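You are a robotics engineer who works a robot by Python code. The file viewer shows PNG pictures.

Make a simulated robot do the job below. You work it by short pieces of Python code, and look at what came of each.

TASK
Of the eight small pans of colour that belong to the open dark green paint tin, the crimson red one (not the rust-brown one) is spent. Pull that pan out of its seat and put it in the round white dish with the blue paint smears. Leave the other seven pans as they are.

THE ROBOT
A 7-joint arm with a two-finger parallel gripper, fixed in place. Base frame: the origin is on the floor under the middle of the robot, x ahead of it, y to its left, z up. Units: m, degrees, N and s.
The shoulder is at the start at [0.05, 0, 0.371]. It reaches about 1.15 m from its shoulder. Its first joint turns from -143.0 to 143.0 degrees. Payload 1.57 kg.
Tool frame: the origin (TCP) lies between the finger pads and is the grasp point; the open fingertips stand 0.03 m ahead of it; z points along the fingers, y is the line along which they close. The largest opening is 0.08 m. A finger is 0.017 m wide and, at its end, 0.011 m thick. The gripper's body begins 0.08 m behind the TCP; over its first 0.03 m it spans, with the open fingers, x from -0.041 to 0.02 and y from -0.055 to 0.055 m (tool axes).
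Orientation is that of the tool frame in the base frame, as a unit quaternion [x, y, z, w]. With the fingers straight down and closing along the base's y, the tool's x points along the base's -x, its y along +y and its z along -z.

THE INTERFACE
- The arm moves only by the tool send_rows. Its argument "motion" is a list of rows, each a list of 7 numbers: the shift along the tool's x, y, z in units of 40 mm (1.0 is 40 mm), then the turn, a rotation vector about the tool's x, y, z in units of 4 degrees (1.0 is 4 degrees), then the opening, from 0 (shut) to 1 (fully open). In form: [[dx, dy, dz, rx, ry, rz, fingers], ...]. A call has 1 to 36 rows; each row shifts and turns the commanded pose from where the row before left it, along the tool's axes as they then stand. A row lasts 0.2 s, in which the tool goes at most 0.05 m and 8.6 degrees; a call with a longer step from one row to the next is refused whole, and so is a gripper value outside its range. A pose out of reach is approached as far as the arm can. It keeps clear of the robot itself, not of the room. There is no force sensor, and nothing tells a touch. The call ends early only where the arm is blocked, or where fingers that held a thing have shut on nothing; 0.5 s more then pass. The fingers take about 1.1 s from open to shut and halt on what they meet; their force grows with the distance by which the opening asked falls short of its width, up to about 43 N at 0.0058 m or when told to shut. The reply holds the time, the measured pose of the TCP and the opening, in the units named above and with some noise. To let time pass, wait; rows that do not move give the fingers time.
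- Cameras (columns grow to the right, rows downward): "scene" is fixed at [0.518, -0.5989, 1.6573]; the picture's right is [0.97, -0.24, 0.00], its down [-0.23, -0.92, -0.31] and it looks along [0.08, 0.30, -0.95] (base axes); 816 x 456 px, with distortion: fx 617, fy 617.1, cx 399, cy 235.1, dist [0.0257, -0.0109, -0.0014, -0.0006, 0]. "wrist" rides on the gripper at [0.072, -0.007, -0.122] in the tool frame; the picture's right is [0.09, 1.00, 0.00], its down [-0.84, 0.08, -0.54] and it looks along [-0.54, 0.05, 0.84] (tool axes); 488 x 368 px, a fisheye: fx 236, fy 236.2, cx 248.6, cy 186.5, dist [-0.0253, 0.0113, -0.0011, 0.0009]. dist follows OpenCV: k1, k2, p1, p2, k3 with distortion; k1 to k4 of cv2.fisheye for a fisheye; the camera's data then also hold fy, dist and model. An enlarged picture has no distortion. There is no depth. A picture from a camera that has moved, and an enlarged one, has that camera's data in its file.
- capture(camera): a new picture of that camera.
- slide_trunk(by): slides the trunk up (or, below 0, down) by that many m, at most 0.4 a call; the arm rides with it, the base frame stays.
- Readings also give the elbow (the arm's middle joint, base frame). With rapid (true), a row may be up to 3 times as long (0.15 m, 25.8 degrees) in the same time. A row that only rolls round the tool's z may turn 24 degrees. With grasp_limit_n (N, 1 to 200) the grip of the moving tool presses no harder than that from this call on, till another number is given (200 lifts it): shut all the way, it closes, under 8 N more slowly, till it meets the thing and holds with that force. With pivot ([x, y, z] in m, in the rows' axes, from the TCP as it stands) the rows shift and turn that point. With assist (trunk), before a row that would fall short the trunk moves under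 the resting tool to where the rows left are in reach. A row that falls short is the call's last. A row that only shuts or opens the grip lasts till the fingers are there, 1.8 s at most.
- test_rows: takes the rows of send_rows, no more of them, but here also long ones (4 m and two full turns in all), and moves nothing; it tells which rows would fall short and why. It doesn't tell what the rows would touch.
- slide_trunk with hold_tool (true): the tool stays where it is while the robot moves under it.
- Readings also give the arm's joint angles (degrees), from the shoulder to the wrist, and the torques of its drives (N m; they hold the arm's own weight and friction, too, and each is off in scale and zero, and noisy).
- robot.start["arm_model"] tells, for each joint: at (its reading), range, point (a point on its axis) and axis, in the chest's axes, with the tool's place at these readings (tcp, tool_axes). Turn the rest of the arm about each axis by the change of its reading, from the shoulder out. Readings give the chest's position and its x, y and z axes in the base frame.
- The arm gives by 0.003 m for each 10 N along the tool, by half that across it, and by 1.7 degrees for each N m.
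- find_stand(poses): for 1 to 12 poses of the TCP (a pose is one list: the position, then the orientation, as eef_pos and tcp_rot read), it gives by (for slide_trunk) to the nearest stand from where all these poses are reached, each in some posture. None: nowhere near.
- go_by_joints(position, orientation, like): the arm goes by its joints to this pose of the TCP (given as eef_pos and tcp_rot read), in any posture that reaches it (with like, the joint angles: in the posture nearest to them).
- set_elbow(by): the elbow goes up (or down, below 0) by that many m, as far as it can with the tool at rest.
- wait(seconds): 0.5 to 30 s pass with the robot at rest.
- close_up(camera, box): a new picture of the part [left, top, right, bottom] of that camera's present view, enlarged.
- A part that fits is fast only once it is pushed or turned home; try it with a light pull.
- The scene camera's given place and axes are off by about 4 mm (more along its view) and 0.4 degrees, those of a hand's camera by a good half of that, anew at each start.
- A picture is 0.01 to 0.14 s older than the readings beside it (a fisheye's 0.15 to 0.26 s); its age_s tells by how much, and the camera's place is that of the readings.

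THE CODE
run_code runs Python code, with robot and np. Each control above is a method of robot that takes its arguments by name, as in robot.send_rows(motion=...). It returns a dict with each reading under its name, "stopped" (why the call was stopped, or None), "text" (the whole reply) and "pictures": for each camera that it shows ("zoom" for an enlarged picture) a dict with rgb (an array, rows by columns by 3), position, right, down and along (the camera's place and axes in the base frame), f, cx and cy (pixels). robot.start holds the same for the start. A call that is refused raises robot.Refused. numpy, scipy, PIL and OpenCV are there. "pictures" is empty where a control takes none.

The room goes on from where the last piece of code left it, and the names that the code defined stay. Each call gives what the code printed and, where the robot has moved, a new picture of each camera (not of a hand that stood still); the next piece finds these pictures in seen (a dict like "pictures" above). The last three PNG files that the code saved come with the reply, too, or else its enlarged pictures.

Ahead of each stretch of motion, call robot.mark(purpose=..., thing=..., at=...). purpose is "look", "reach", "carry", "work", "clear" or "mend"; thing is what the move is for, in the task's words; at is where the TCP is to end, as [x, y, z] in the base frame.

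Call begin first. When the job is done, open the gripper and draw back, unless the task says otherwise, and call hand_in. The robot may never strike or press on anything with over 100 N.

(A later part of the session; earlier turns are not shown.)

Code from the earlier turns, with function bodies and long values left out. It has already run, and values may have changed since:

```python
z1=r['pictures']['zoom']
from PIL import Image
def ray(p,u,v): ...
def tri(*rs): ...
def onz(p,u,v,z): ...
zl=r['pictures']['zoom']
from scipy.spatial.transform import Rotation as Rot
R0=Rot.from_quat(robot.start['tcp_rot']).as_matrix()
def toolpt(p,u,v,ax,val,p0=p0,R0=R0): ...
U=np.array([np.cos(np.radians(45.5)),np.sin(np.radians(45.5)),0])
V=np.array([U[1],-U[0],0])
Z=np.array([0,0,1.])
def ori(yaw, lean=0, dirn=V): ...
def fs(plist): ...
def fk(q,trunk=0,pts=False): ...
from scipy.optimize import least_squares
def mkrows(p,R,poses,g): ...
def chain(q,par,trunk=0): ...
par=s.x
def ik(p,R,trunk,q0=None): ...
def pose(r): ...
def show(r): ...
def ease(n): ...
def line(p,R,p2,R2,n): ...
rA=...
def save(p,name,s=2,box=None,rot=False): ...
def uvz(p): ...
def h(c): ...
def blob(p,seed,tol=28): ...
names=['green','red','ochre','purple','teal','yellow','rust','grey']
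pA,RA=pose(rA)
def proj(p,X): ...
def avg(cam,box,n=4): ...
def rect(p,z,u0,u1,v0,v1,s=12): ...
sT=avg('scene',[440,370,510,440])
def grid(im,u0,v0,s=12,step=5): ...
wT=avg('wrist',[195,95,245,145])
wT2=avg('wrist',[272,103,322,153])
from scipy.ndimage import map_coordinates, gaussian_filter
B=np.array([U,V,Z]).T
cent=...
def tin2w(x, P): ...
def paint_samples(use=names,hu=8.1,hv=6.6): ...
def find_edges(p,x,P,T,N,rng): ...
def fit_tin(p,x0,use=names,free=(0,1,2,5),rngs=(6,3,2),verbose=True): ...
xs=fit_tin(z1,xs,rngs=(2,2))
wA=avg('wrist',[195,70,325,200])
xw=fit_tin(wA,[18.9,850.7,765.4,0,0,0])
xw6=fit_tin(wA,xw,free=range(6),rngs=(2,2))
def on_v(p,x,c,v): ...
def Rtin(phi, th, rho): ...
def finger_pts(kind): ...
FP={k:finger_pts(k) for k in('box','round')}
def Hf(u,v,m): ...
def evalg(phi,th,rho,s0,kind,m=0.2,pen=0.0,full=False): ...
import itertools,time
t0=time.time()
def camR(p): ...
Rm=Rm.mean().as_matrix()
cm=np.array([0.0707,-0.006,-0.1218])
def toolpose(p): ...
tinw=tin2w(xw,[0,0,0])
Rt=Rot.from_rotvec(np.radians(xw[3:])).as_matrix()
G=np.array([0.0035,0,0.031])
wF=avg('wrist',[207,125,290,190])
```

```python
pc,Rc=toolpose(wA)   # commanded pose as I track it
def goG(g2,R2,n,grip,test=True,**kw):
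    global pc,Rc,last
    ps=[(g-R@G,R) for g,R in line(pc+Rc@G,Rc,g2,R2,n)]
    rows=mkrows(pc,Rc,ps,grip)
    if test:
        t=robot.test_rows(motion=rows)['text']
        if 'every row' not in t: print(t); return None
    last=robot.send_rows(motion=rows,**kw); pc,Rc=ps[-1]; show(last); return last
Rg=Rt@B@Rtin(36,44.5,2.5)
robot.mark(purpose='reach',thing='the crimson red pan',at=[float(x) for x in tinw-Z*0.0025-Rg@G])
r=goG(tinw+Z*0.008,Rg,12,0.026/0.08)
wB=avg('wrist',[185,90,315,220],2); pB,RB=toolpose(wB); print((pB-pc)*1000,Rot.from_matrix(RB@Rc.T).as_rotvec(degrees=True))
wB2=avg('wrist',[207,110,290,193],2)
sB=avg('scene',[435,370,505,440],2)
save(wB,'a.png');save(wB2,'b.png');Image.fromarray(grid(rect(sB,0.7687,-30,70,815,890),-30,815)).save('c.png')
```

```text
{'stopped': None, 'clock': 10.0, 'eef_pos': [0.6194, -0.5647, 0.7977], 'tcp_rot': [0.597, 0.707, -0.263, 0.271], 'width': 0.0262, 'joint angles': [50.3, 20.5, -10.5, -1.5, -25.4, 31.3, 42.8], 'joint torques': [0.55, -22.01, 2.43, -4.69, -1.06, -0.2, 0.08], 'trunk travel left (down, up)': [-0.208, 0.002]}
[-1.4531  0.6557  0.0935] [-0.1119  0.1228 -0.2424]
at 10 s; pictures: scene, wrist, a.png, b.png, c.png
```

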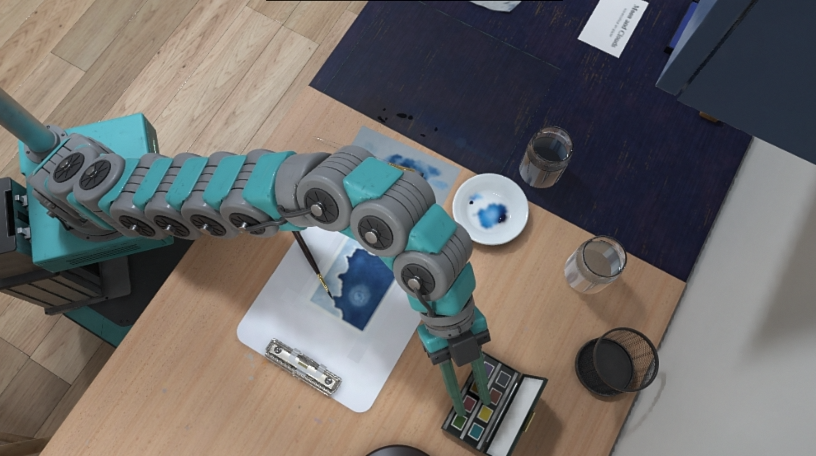

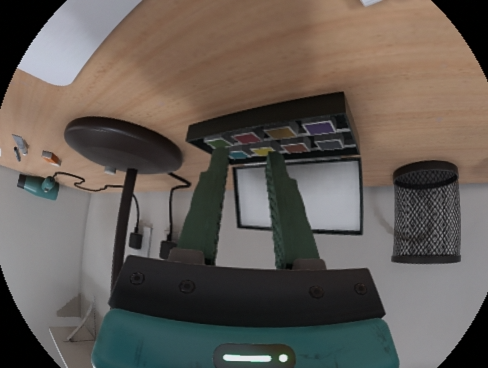

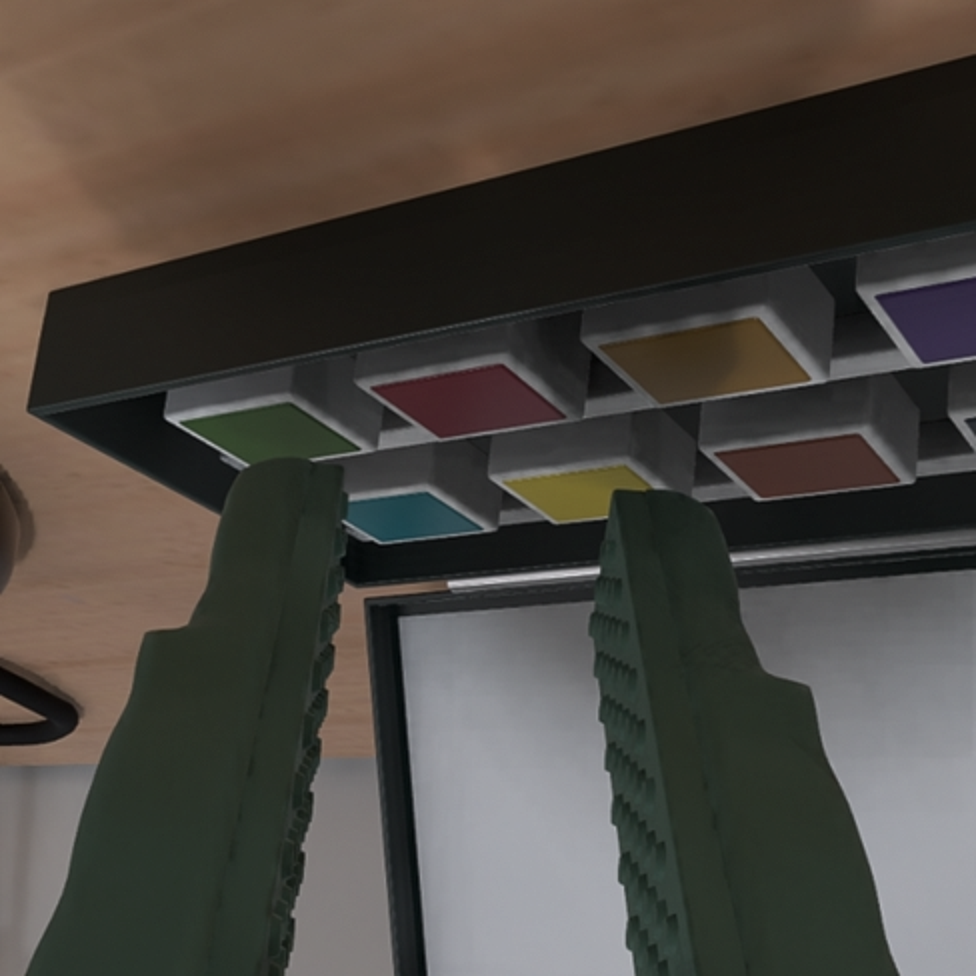

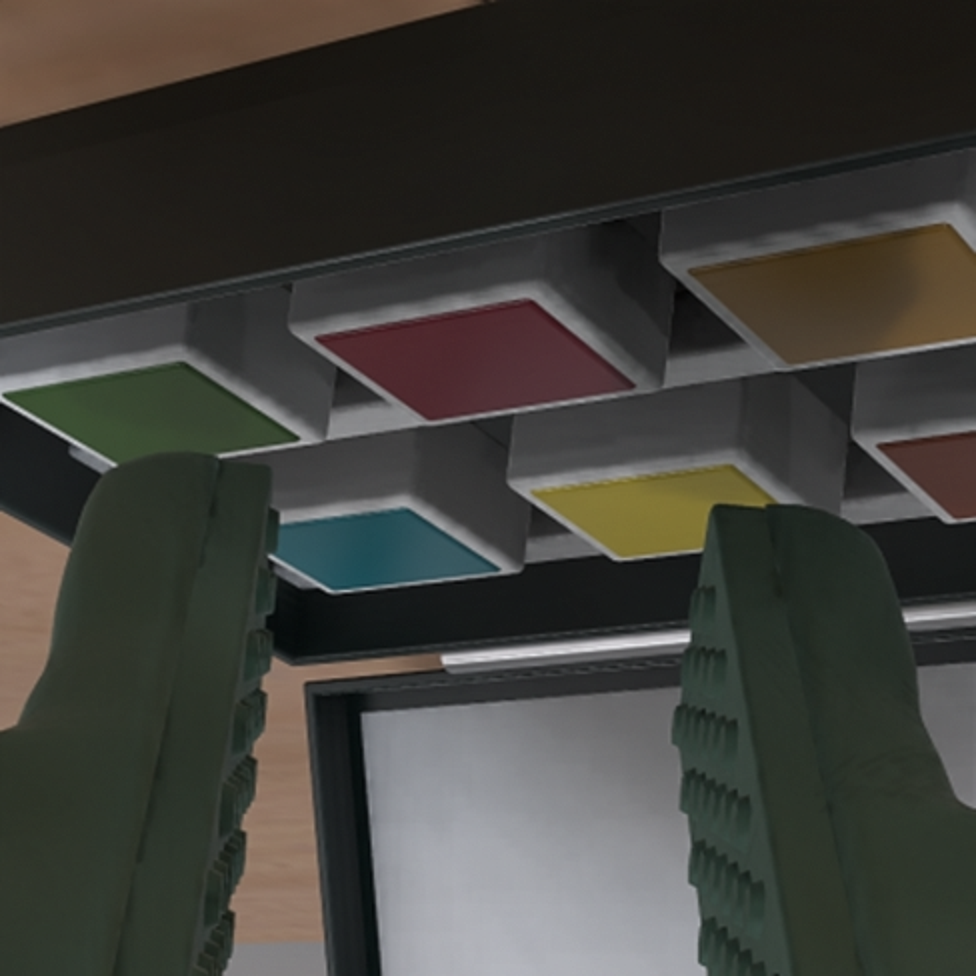

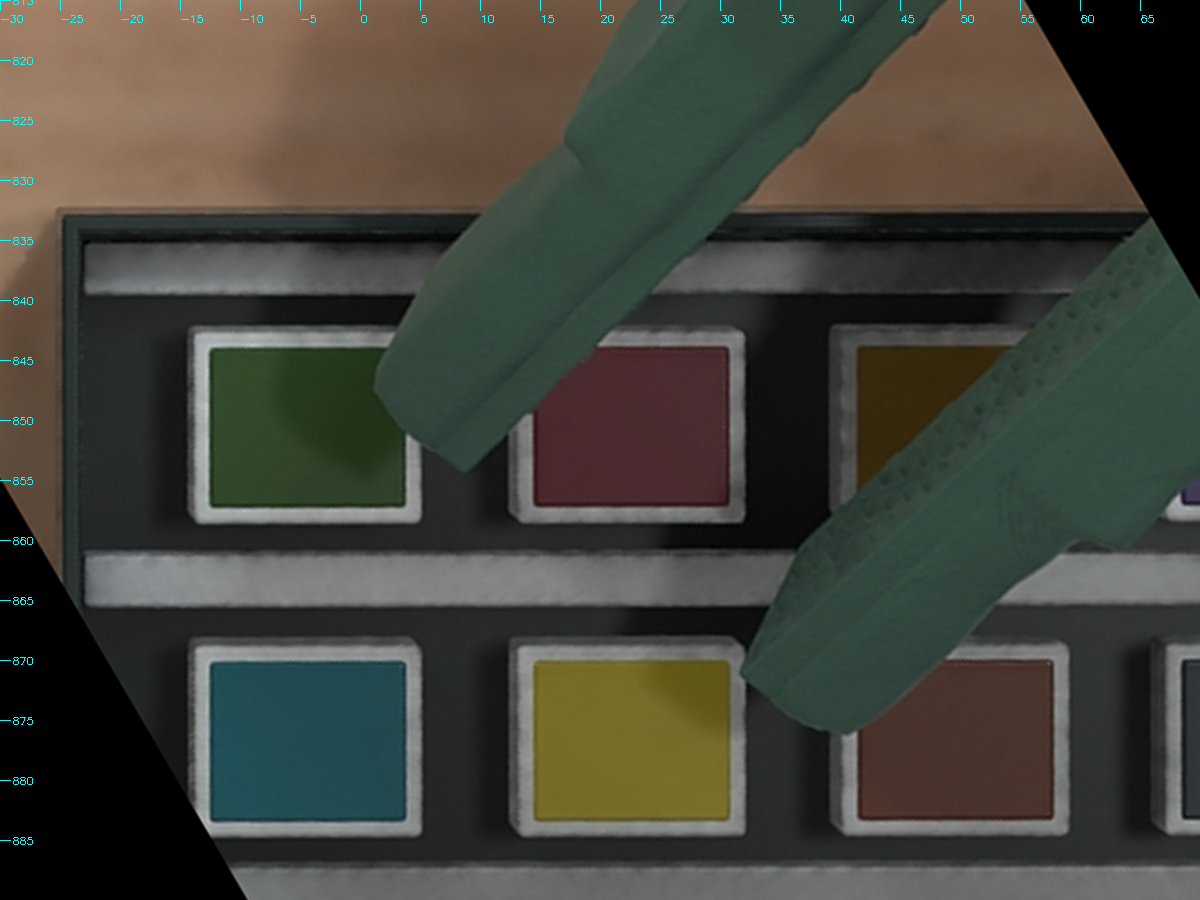

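```python
def fit_tin(p,x0,use=names,free=(0,1,2,5),rngs=(6,3,2),verbose=True):
    P,T,N=paint_samples(use,8.15,6.65); x=np.array(x0,float); free=list(free)
    camt=B.T@(np.array(p['position'])*1000)-x[:3]
    P[:,2]=np.where(((camt-P)*N).sum(1)>0,0,0.3)
    for rng in rngs:
        e,n,ok=find_edges(p,x,P,T,N,rng)
        def f(y):
            xx=x.copy(); xx[free]=y[:-1]
            return ((np.array(proj(p,tin2w(xx,P))).T-e)*n).sum(1)[ok]+y[-1]
        s=least_squares(f,np.r_[x[free],0],loss='cauchy',f_scale=rng/5); x[free]=s.x[:-1]
    if verbose: print('fit',x.round(2),'grow',s.x[-1:].round(2),'n',ok.sum(),'med',np.median(np.abs(s.fun)).round(2))
    return x
def init_tin(p,x0,pts):
    P=np.array([(*cent[n],0) for n in pts],float); q=np.array([h(c) for c in pts.values()])
    s=least_squares(lambda y:(np.array(proj(p,tin2w(np.r_[y,x0[3:]],P))).T-q).ravel(),x0[:3]); return np.r_[s.x,x0[3:]]
xA=fit_tin(wA,xw,free=range(6),rngs=(2,2))
xB=init_tin(wB,xw,{'green':(270,435),'red':(469,401),'ochre':(706,361),'rust':(807,466),'yellow':(590,494)}); print(xB)
xB=fit_tin(wB,xB,rngs=(3,2)); xB=fit_tin(wB,xB,free=range(6),rngs=(2,2)); xB2=fit_tin(wB2,xB,free=(0,1,2),rngs=(3,2))
xs=fit_tin(sB,xs,use=['green','red','teal','yellow','rust'],free=(0,1),rngs=(2,2))
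def rayt(p,x,c):
    o,d=ray(p,*c); Rr=Rot.from_rotvec(np.radians(x[3:6])).as_matrix()
    return B.T@Rr.T@(o*1000-B@x[:3]), B.T@Rr.T@d
def angles(Rtl):
    c=Rtl[:,1]; return np.degrees([np.arctan2(c[1],c[0]),np.arctan2(-Rtl[2,0],-Rtl[2,2]),-np.arcsin(c[2])])
Rtl=B.T@Rot.from_rotvec(np.radians(xB[3:6])).as_matrix().T@RB; print('phi,theta,rho',angles(Rtl))
def sray(px): 
    X=(U*(px[0]/12-30)+V*(px[1]/12+815))/1000+Z*0.7687; return rayt(sB,xs,proj(sB,X))
obs=[(rayt(wB2,xB2,h((272,465))),(0,-1)),(rayt(wB2,xB2,h((713,503))),(0,1)),(sray((465,473)),(1,-1)),(sray((741,676)),(1,1)),(sray((798,545)),(0,1))]
for wd in (15.5,16,16.5):
    def f(y):
        return np.concatenate([np.cross(y[:3]+Rtl@np.array([-wd*k,sg*y[3]/2,0])-o,d)*(0.3 if i==4 else 1) for i,((o,d),(k,sg)) in enumerate(obs)])
    s=least_squares(f,[0,0,8,27.7]); print(wd,s.x,np.abs(s.fun).max().round(2),'G',RB.T@(tin2w(xB2,s.x[:3])-pB)*1000)
print(tri(obs[1][0],obs[4][0]))
for n,p,x,c,v in [('rim',wB,xB,(27,412),-17.85),('rim',wB2,xB2,(400,246),-17.85),('rim in',wB2,xB2,(400,262),-16.25),('pan near corner',wB2,xB2,(287,330),-8),('pan far corner',wB2,xB2,(664,388),8)]:
    print(n,on_v(p,x,h(c),v))
```

```text
fit [ 19.   853.84 763.48   0.29   0.2   -0.63] grow [-0.23] n 224 med 0.19
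[ 16.1051 852.3166 762.7661   0.       0.      -0.7245]
fit [ 15.74 852.85 762.44   0.     0.    -0.71] grow [-0.42] n 165 med 0.1
fit [ 15.88 852.61 762.57   0.06  -0.08  -0.59] grow [-0.44] n 165 med 0.14
fit [ 16.08 852.37 762.74   0.06  -0.08  -0.59] grow [-0.57] n 127 med 0.1
fit [ 22.56 850.66 768.66   0.     0.     0.13] grow [0.17] n 125 med 0.14
phi,theta,rho [36.3832 44.6355  2.7268]
15.5 [ 1.7991  1.2912  8.1952 28.0208] 0.23 G [ 3.039   0.4106 32.4411]
16 [ 1.9697  0.9904  8.3271 27.9841] 0.21 G [ 3.1921  0.3633 32.1074]
16.5 [ 2.1403  0.6896  8.4591 27.9474] 0.19 G [ 3.3452  0.3159 31.7738]
(array([13.0294,  9.1638,  7.6321]), [0.0012, 0.0012])
rim [-47.0683 -17.85     2.1465]
rim [  6.6321 -17.85     1.9538]
rim in [  5.5325 -16.25     1.9785]
pan near corner [-9.1645 -8.      0.1017]
pan far corner [ 9.235  8.    -0.263]
at 10 s; pictures: none, as the robot has not moved
```

```python
G=np.array([0.0032,0.00036,0.0321]); xT=xB2.copy()
def measure(tag='',scene=True,use=('green','ochre','purple','rust','yellow','grey','red')):
    global xT,wM,wM2,sM,gt,pM,RM,xS
    wM=avg('wrist',[200,100,335,200],2); pM,RM=toolpose(wM)
    xT=fit_tin(wM,xT,use=use,free=(0,1,2,5),rngs=(4,2,2))
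    Rr=Rot.from_rotvec(np.radians(xT[3:6])).as_matrix()
    gt=B.T@Rr.T@((pM+RM@G)*1000-B@xT[:3]); a=angles(B.T@Rr.T@RM); f=np.radians(a[0])
    print('G in tin',gt.round(2),'c,s',round(gt[0]*np.cos(f)+gt[1]*np.sin(f),2),round(-gt[0]*np.sin(f)+gt[1]*np.cos(f),2),'angles',a.round(2))
    print('actual-commanded (uvz)',uvz(pM+RM@G-pc-Rc@G).round(2))
    wM2=avg('wrist',[207,110,290,193],3)
    im=np.clip((wM2['rgb']/255.)**0.6*280,0,255).astype(np.uint8)
    save({'rgb':im},'a.png',3,box=(0,110,488,390),rot=True)
    if scene:
        sM=avg('scene',[435,370,505,440],2); xS=fit_tin(sM,xs,use=['green','teal','yellow','rust'],free=(0,1,5),rngs=(8,3,2))
        Image.fromarray(grid(rect(sM,0.7687,-30,70,820,890),-30,820)).save('c.png')
def want(t):  # move that brings G to tin coordinates t
    return pc+Rc@G+(tin2w(xT,t)-tin2w(xT,gt))
measure(scene=False)
r=goG(want([0.2,0.15,1.5]),Rc,5,0.026/0.08)
measure()
```

```text
fit [ 15.79 852.65 762.49   0.06  -0.08  -0.65] grow [-0.45] n 178 med 0.07
G in tin [2.26 0.7  8.58] c,s 2.24 -0.78 angles [36.32 44.64  2.73]
actual-commanded (uvz) [-0.69 -1.55  0.13]
{'stopped': None, 'clock': 11.5, 'eef_pos': [0.6171, -0.5638, 0.7911], 'tcp_rot': [0.598, 0.706, -0.264, 0.272], 'width': 0.0262, 'joint angles': [51.2, 19.7, -10.9, 0.1, -24.1, 30.1, 44.6], 'joint torques': [0.2, -21.86, 2.47, -3.91, -1.08, -0.45, 0.0], 'trunk travel left (down, up)': [-0.208, 0.002]}
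fit [ 16.21 849.89 764.31   0.06  -0.08  -0.63] grow [-0.47] n 159 med 0.15
G in tin [0.73 1.33 1.26] c,s 1.38 0.64 angles [36.23 44.68  2.74]
actual-commanded (uvz) [ 0.24 -3.12  1.72]
fit [ 22.57 850.67 768.66   0.     0.     0.08] grow [0.18] n 105 med 0.11
at 11 s; pictures: scene, wrist, a.png, c.png
```

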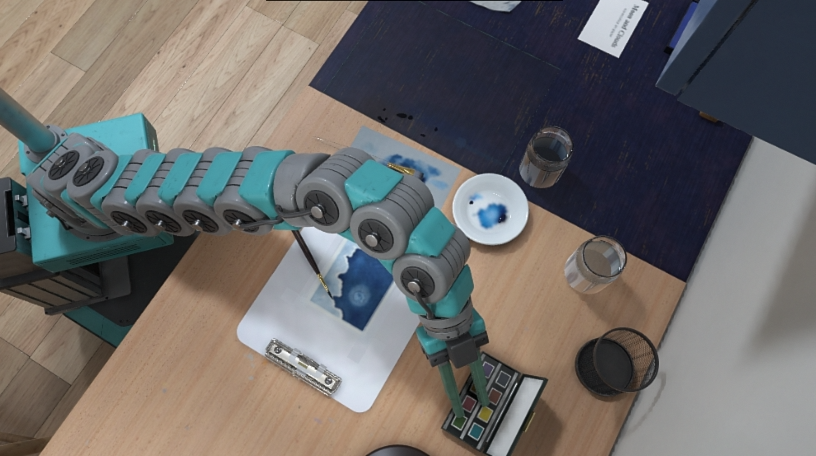

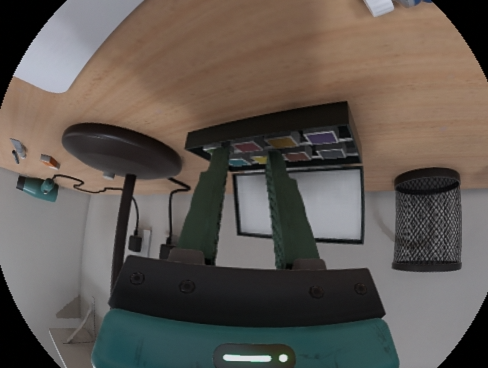

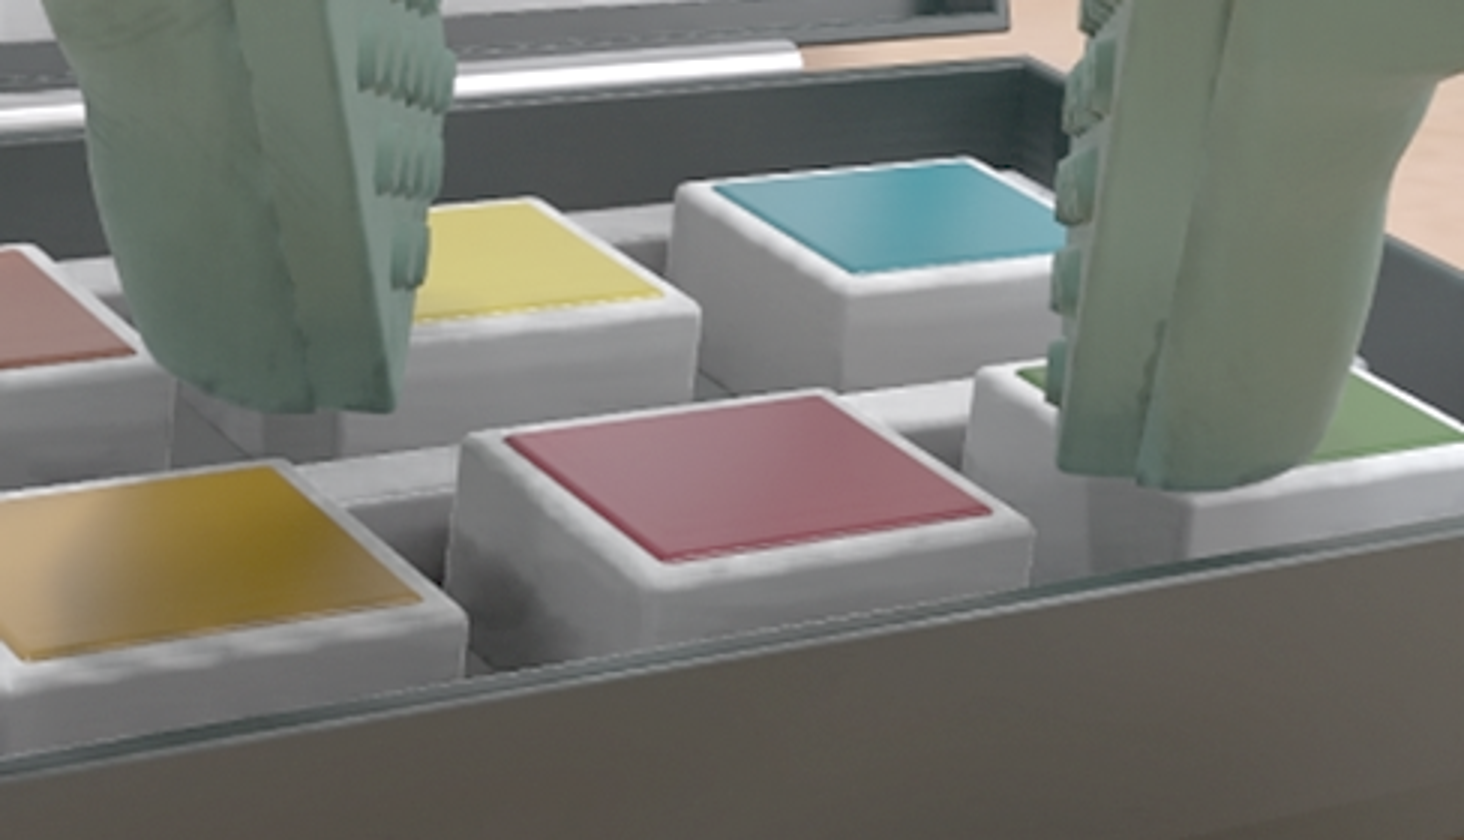

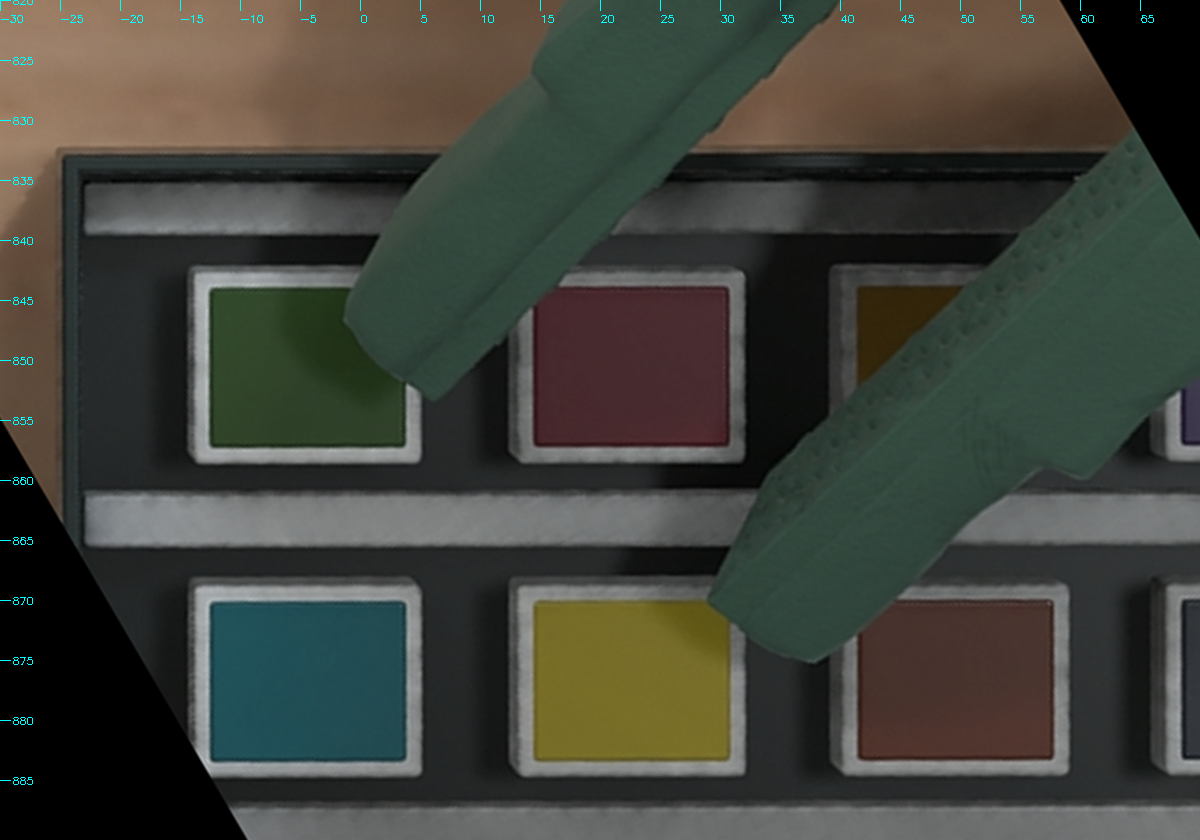

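```python
def wpx(c): return ((1463-c[0]+0.5)/3-0.5,(839-c[1]+0.5)/3-0.5+110)
def sray(px): 
    X=(U*(px[0]/12-30)+V*(px[1]/12+820))/1000+Z*0.7687; return rayt(sM,xS,proj(sM,X))
def joint(wn,wf,sn,sf,use=names):
    x2=fit_tin(wM2,xT,use=use,free=(0,1,2),rngs=(3,2))
    Rtl=B.T@Rot.from_rotvec(np.radians(x2[3:6])).as_matrix().T@RM
    obs=[(rayt(wM2,x2,wpx(wn)),(0,-1)),(rayt(wM2,x2,wpx(wf)),(0,1)),(sray(sn),(1,-1)),(sray(sf),(1,1))]
    def f(y): return np.concatenate([np.cross(y[:3]+Rtl@np.array([-15.9*k,sg*y[3]/2,0])-o,d) for (o,d),(k,sg) in obs])
    s=least_squares(f,[0,0,0,27.7]); y=s.x; fi=np.radians(angles(Rtl)[0])
    print(y.round(2),'c,s',round(y[0]*np.cos(fi)+y[1]*np.sin(fi),2),round(-y[0]*np.sin(fi)+y[1]*np.cos(fi),2),np.abs(s.fun).max().round(2)); return y
print(wM['position'],wM2['position'])
y=joint((1057,472),(394,413),(433,402),(708,602))
print('G for wM fit',RM.T@(tin2w(xT,y[:3])-pM)*1000)
```

```text
[ 0.5921 -0.4307  0.8279] [ 0.5921 -0.4307  0.8279]
fit [ 16.44 849.73 764.51   0.06  -0.08  -0.63] grow [-0.6] n 108 med 0.11
[ 0.28  0.89  1.18 28.01] c,s 0.75 0.55 0.33
G for wM fit [ 3.3414 -0.2614 32.1183]
at 11 s; pictures: none, as the robot has not moved
```

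```python
Cw=Rt@B@np.array([np.cos(np.radians(36.2)),np.sin(np.radians(36.2)),0]); Nw=Rt@B@np.array([-np.sin(np.radians(36.2)),np.cos(np.radians(36.2)),0])
G=np.array([0.0033,0.00003,0.0321])
def nudge(c,s,z,n,grip,**kw): return goG(pc+Rc@G+(Cw*c+Nw*s+Z*z)/1000,Rc,n,grip,**kw)
r=nudge(-0.65,-0.45,-2.9,4,0.026/0.08)
measure()
```

```text
{'stopped': None, 'clock': 12.3, 'eef_pos': [0.616, -0.5663, 0.7878], 'tcp_rot': [0.598, 0.707, -0.264, 0.271], 'width': 0.0262, 'joint angles': [51.4, 19.4, -10.9, 0.7, -23.7, 29.7, 45.1], 'joint torques': [-0.32, -21.22, 2.76, -4.55, -1.02, -0.25, 0.03], 'trunk travel left (down, up)': [-0.208, 0.002]}
fit [ 14.15 852.05 763.18   0.06  -0.08  -0.65] grow [-0.5] n 155 med 0.19
G in tin [ 0.14  0.39 -0.76] c,s 0.34 0.23 angles [36.39 44.53  2.87]
actual-commanded (uvz) [-1.92 -0.91  1.52]
fit [ 22.57 850.67 768.66   0.     0.     0.09] grow [0.18] n 103 med 0.11
at 12 s; pictures: scene, wrist, a.png, c.png
```

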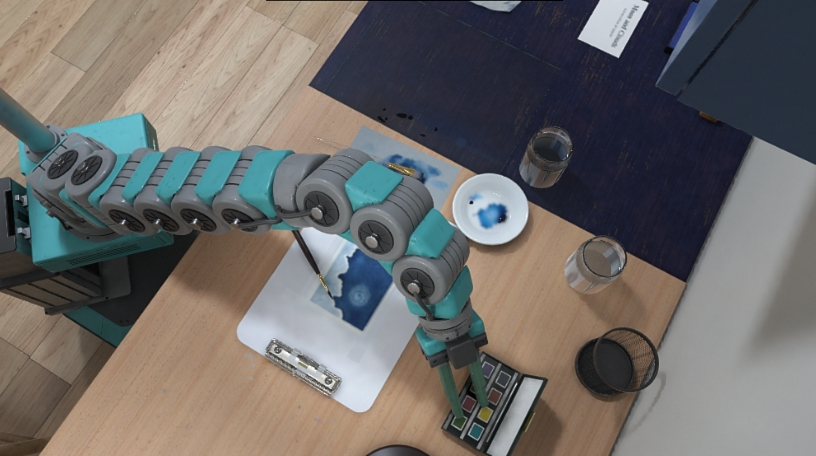

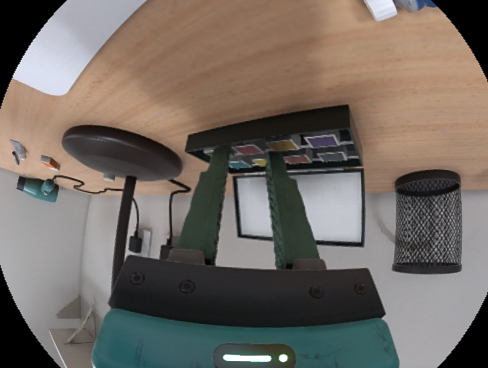

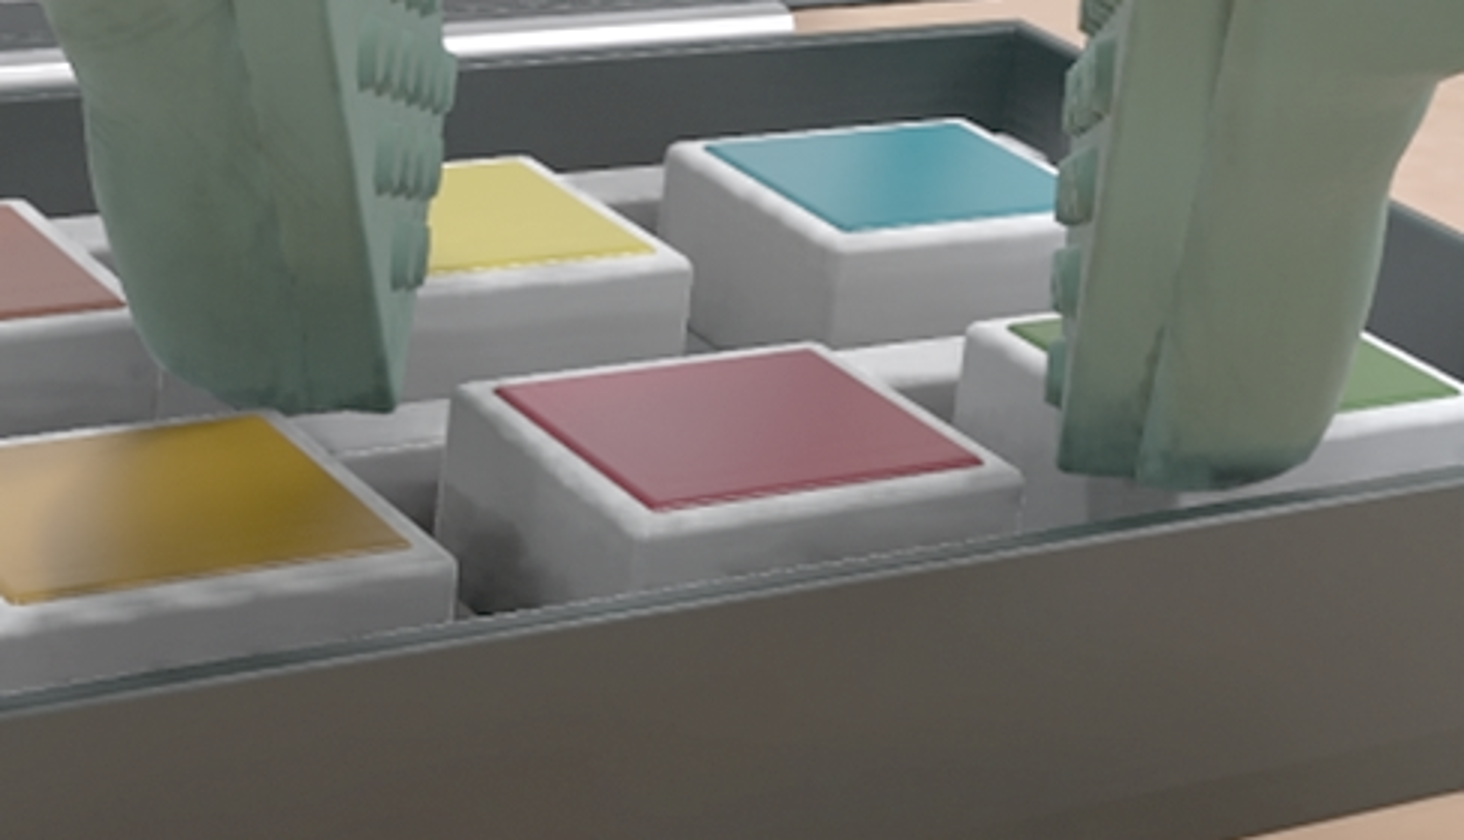

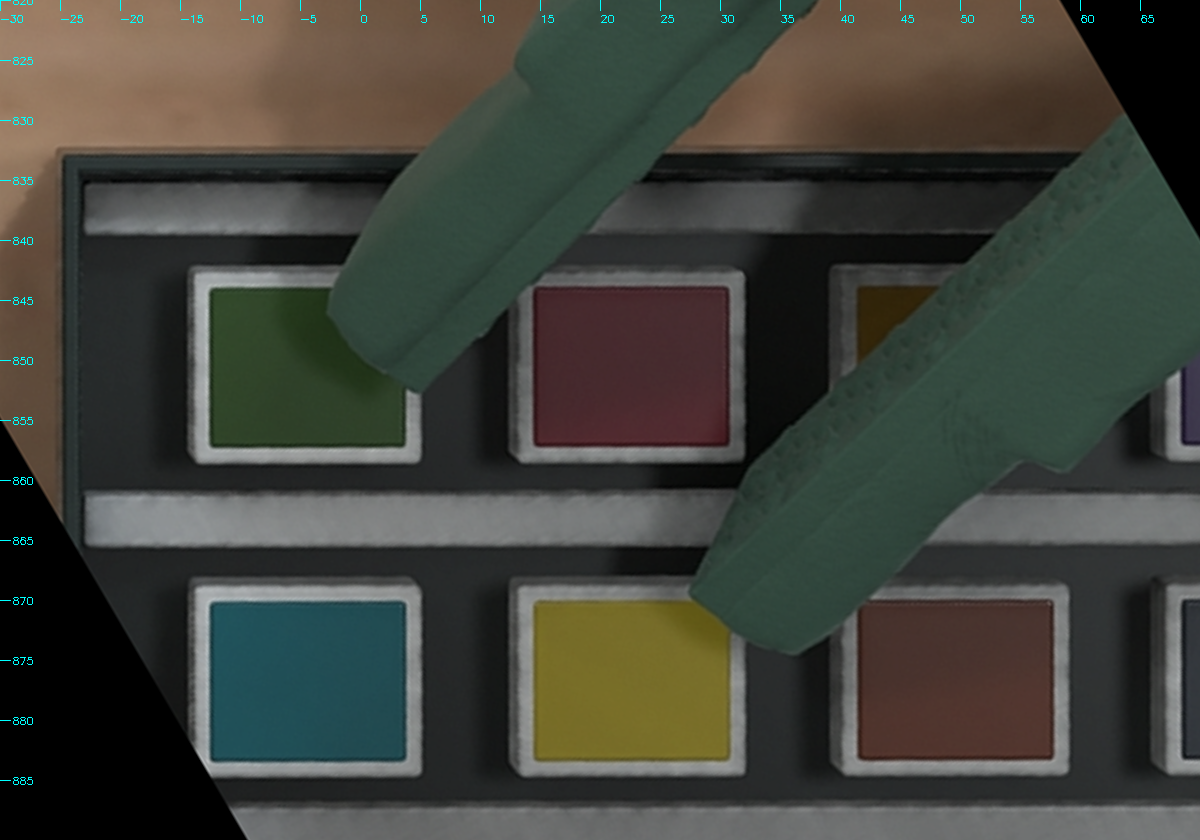

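```python
r=nudge(0.3,0.0,-1.9,3,0.026/0.08)
measure()
```

```text
{'stopped': None, 'clock': 13.2, 'eef_pos': [0.6153, -0.5642, 0.7864], 'tcp_rot': [0.596, 0.707, -0.265, 0.273], 'width': 0.0263, 'joint angles': [51.4, 19.4, -11.0, 0.8, -23.7, 29.5, 45.4], 'joint torques': [-1.31, -14.45, 0.87, 1.15, -0.25, 1.22, 0.02], 'trunk travel left (down, up)': [-0.208, 0.002]}
fit [ 15.38 851.09 763.09   0.06  -0.08  -0.68] grow [-0.6] n 144 med 0.2
G in tin [-0.83 -0.25 -2.66] c,s -0.82 0.28 angles [36.2  44.68  2.81]
actual-commanded (uvz) [-1.89 -2.7   1.43]
fit [ 22.57 850.65 768.66   0.     0.     0.08] grow [0.18] n 104 med 0.11
at 13 s; pictures: scene, wrist, a.png, c.png
```

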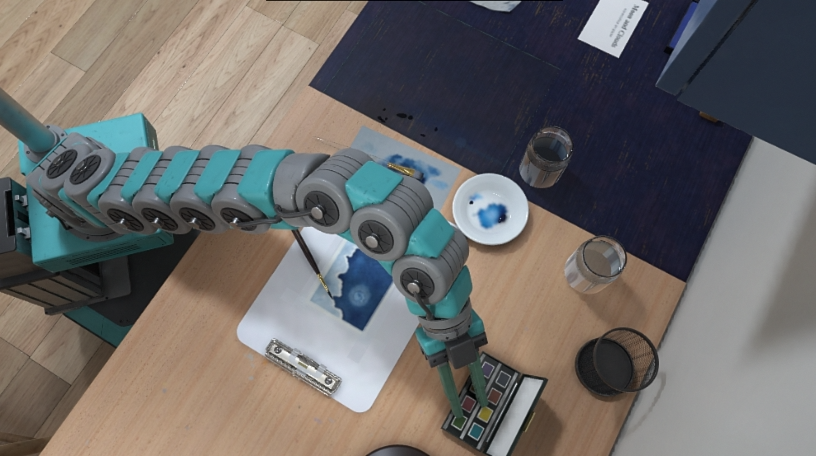

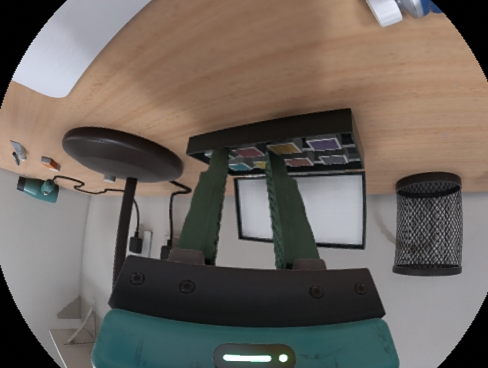

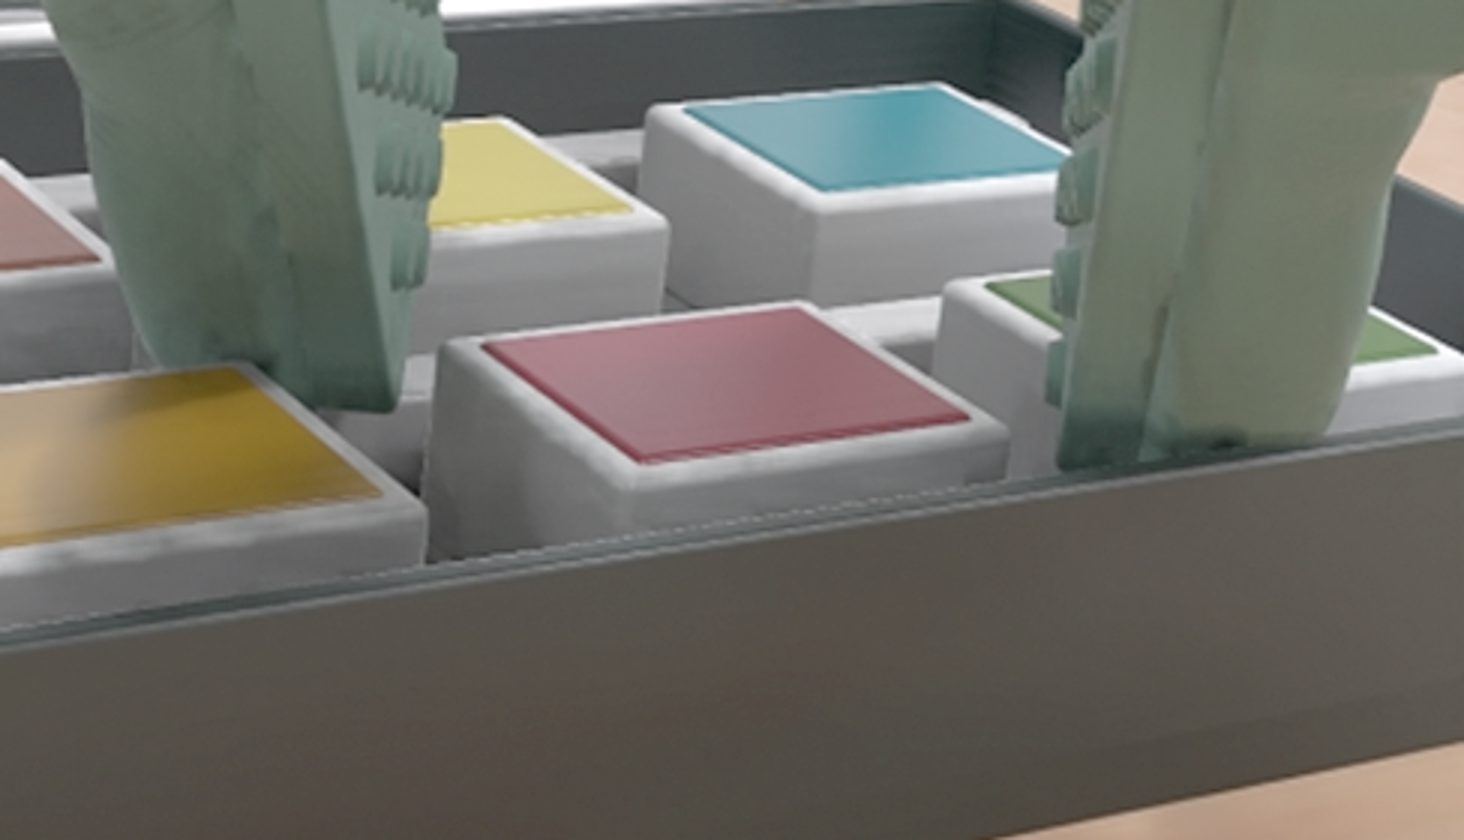

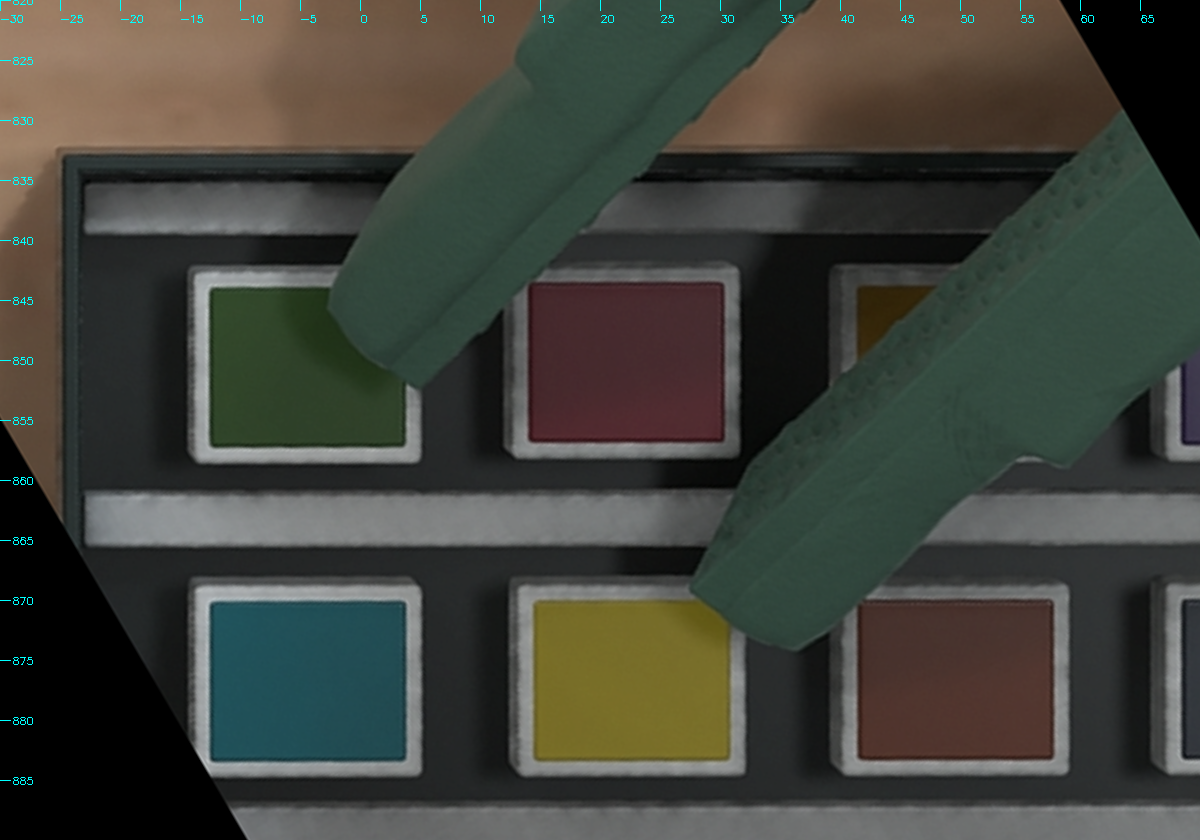

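```python
r=robot.wait(seconds=0.5); show(r)
measure(use=('green','ochre','purple','rust','yellow','grey','teal'))
xr=fit_tin(sM,xS,use=['red'],free=(0,1,5),rngs=(6,3,2)); print('red shift',xr-xS)
```

```text
{'stopped': None, 'clock': 13.7, 'eef_pos': [0.6153, -0.5642, 0.7864], 'tcp_rot': [0.597, 0.706, -0.266, 0.272], 'width': 0.0263, 'joint angles': [51.4, 19.4, -11.0, 0.8, -23.7, 29.5, 45.3], 'joint torques': [-0.88, -13.34, 0.94, 1.07, -0.2, 0.95, 0.07], 'trunk travel left (down, up)': [-0.208, 0.002]}
fit [ 15.08 851.24 762.98   0.06  -0.08  -0.67] grow [-0.51] n 146 med 0.18
G in tin [-0.52 -0.36 -2.56] c,s -0.63 0.02 angles [36.19 44.72  2.83]
actual-commanded (uvz) [-1.88 -2.65  1.42]
fit [ 22.59 850.62 768.66   0.     0.     0.07] grow [0.18] n 104 med 0.12
fit [ 22.16 850.12 768.66   0.     0.     0.09] grow [0.19] n 28 med 0.02
red shift [-0.4265 -0.4966  0.      0.      0.      0.0237]
at 14 s; pictures: scene, wrist, a.png, c.png
```

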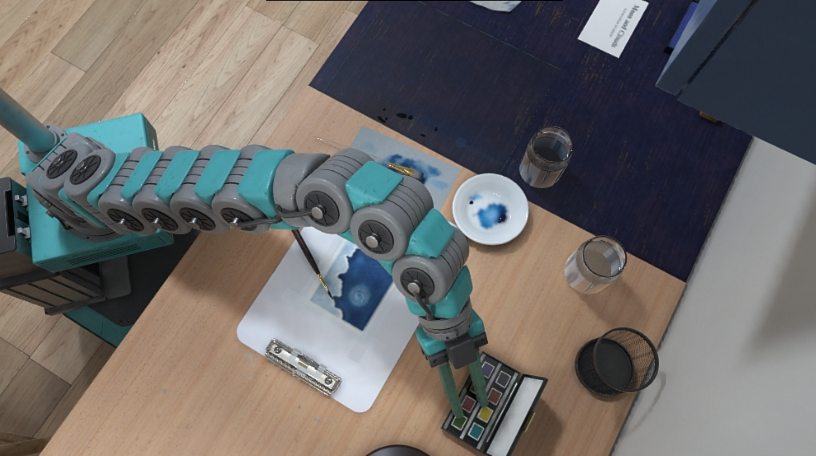

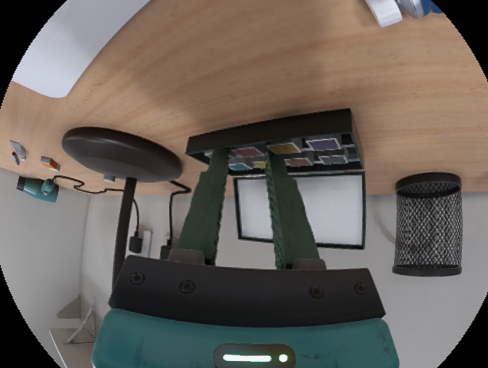

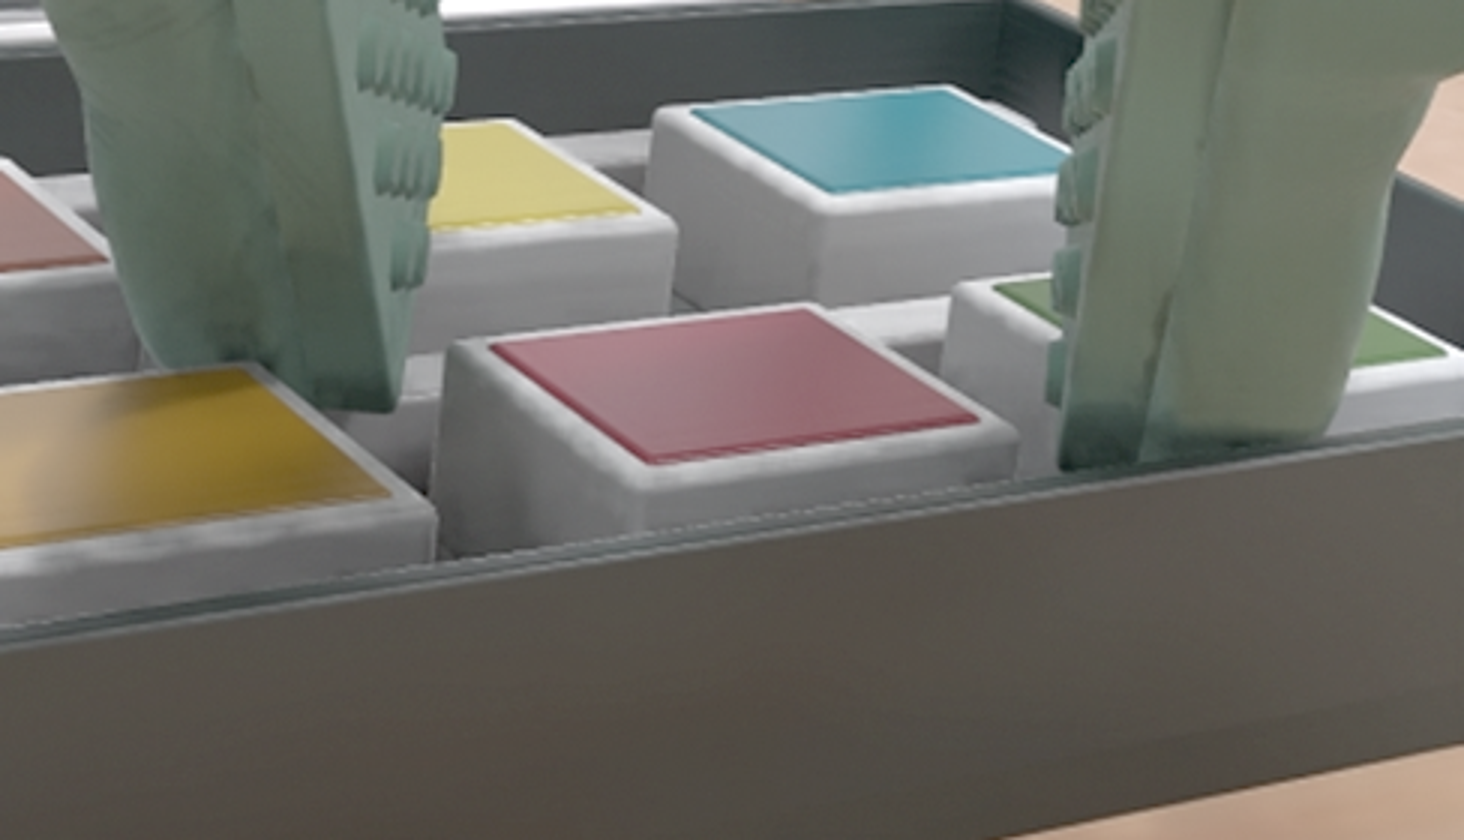

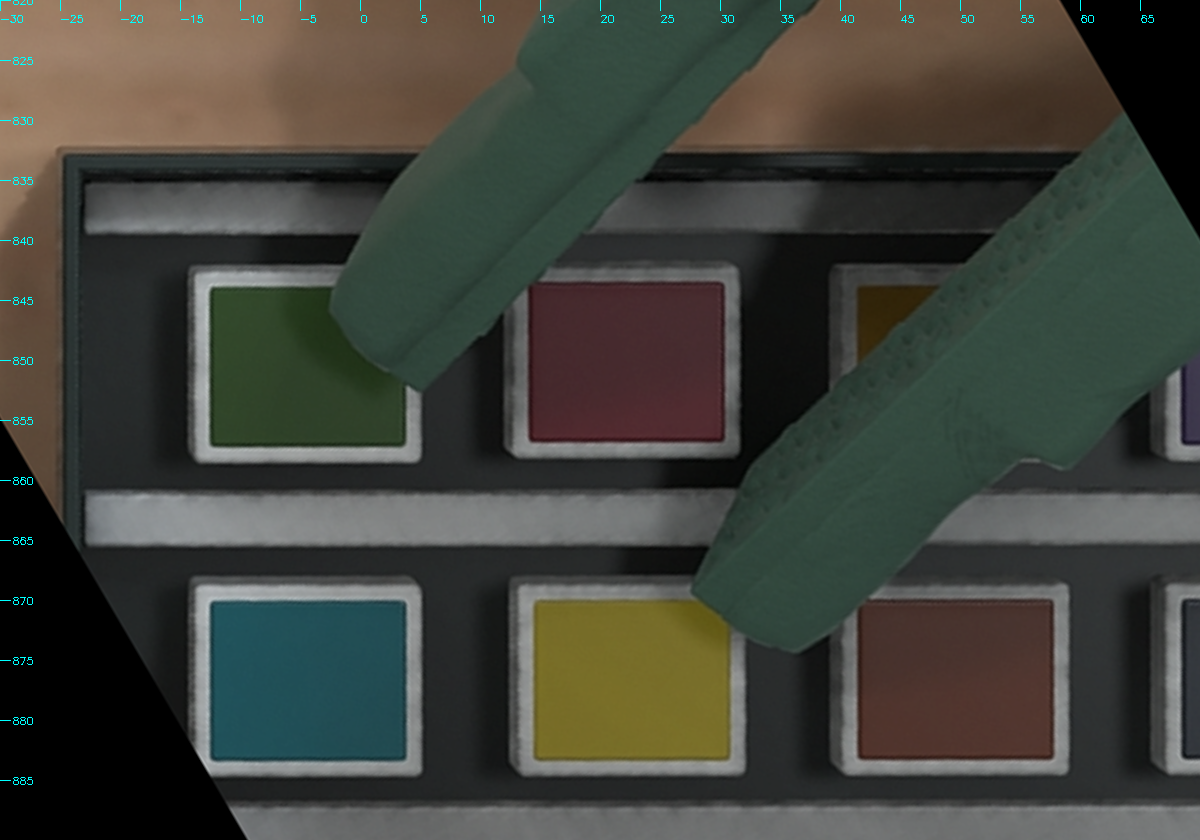

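```python
robot.mark(purpose='work',thing='the crimson red pan',at=[float(x) for x in pc+Z*0.0005])
p2=pc+Z*0.0005
rows=mkrows(pc,Rc,[(p2,Rc),(p2,Rc)],[0.026/0.08,0]); r=robot.send_rows(motion=rows,grasp_limit_n=7); pc=p2; show(r)
oth=('green','ochre','purple','rust','yellow','grey','teal')
measure(use=oth)
xr=fit_tin(sM,xr,use=['red'],free=(0,1,5),rngs=(6,3,2)); print('red shift',xr-xS)
```

```text
{'stopped': None, 'clock': 14.3, 'eef_pos': [0.6156, -0.5638, 0.7863], 'tcp_rot': [0.597, 0.706, -0.266, 0.272], 'width': 0.0237, 'joint angles': [51.4, 19.3, -11.0, 0.9, -23.7, 29.4, 45.5], 'joint torques': [-0.48, -17.39, 2.34, -0.81, -0.67, 1.21, -0.08], 'trunk travel left (down, up)': [-0.208, 0.002]}
fit [ 15.1  851.1  762.88   0.06  -0.08  -0.77] grow [-0.51] n 145 med 0.19
G in tin [-0.01 -0.21 -2.58] c,s -0.13 -0.16 angles [36.11 44.75  2.79]
actual-commanded (uvz) [-1.35 -2.63  0.8 ]
fit [ 22.5  850.26 768.66   0.     0.     0.05] grow [0.18] n 105 med 0.11
fit [ 22.74 850.26 768.66   0.     0.    -0.11] grow [0.19] n 28 med 0.01
red shift [ 0.2398 -0.0031  0.      0.      0.     -0.1585]
at 14 s; pictures: scene, wrist, a.png, c.png
```

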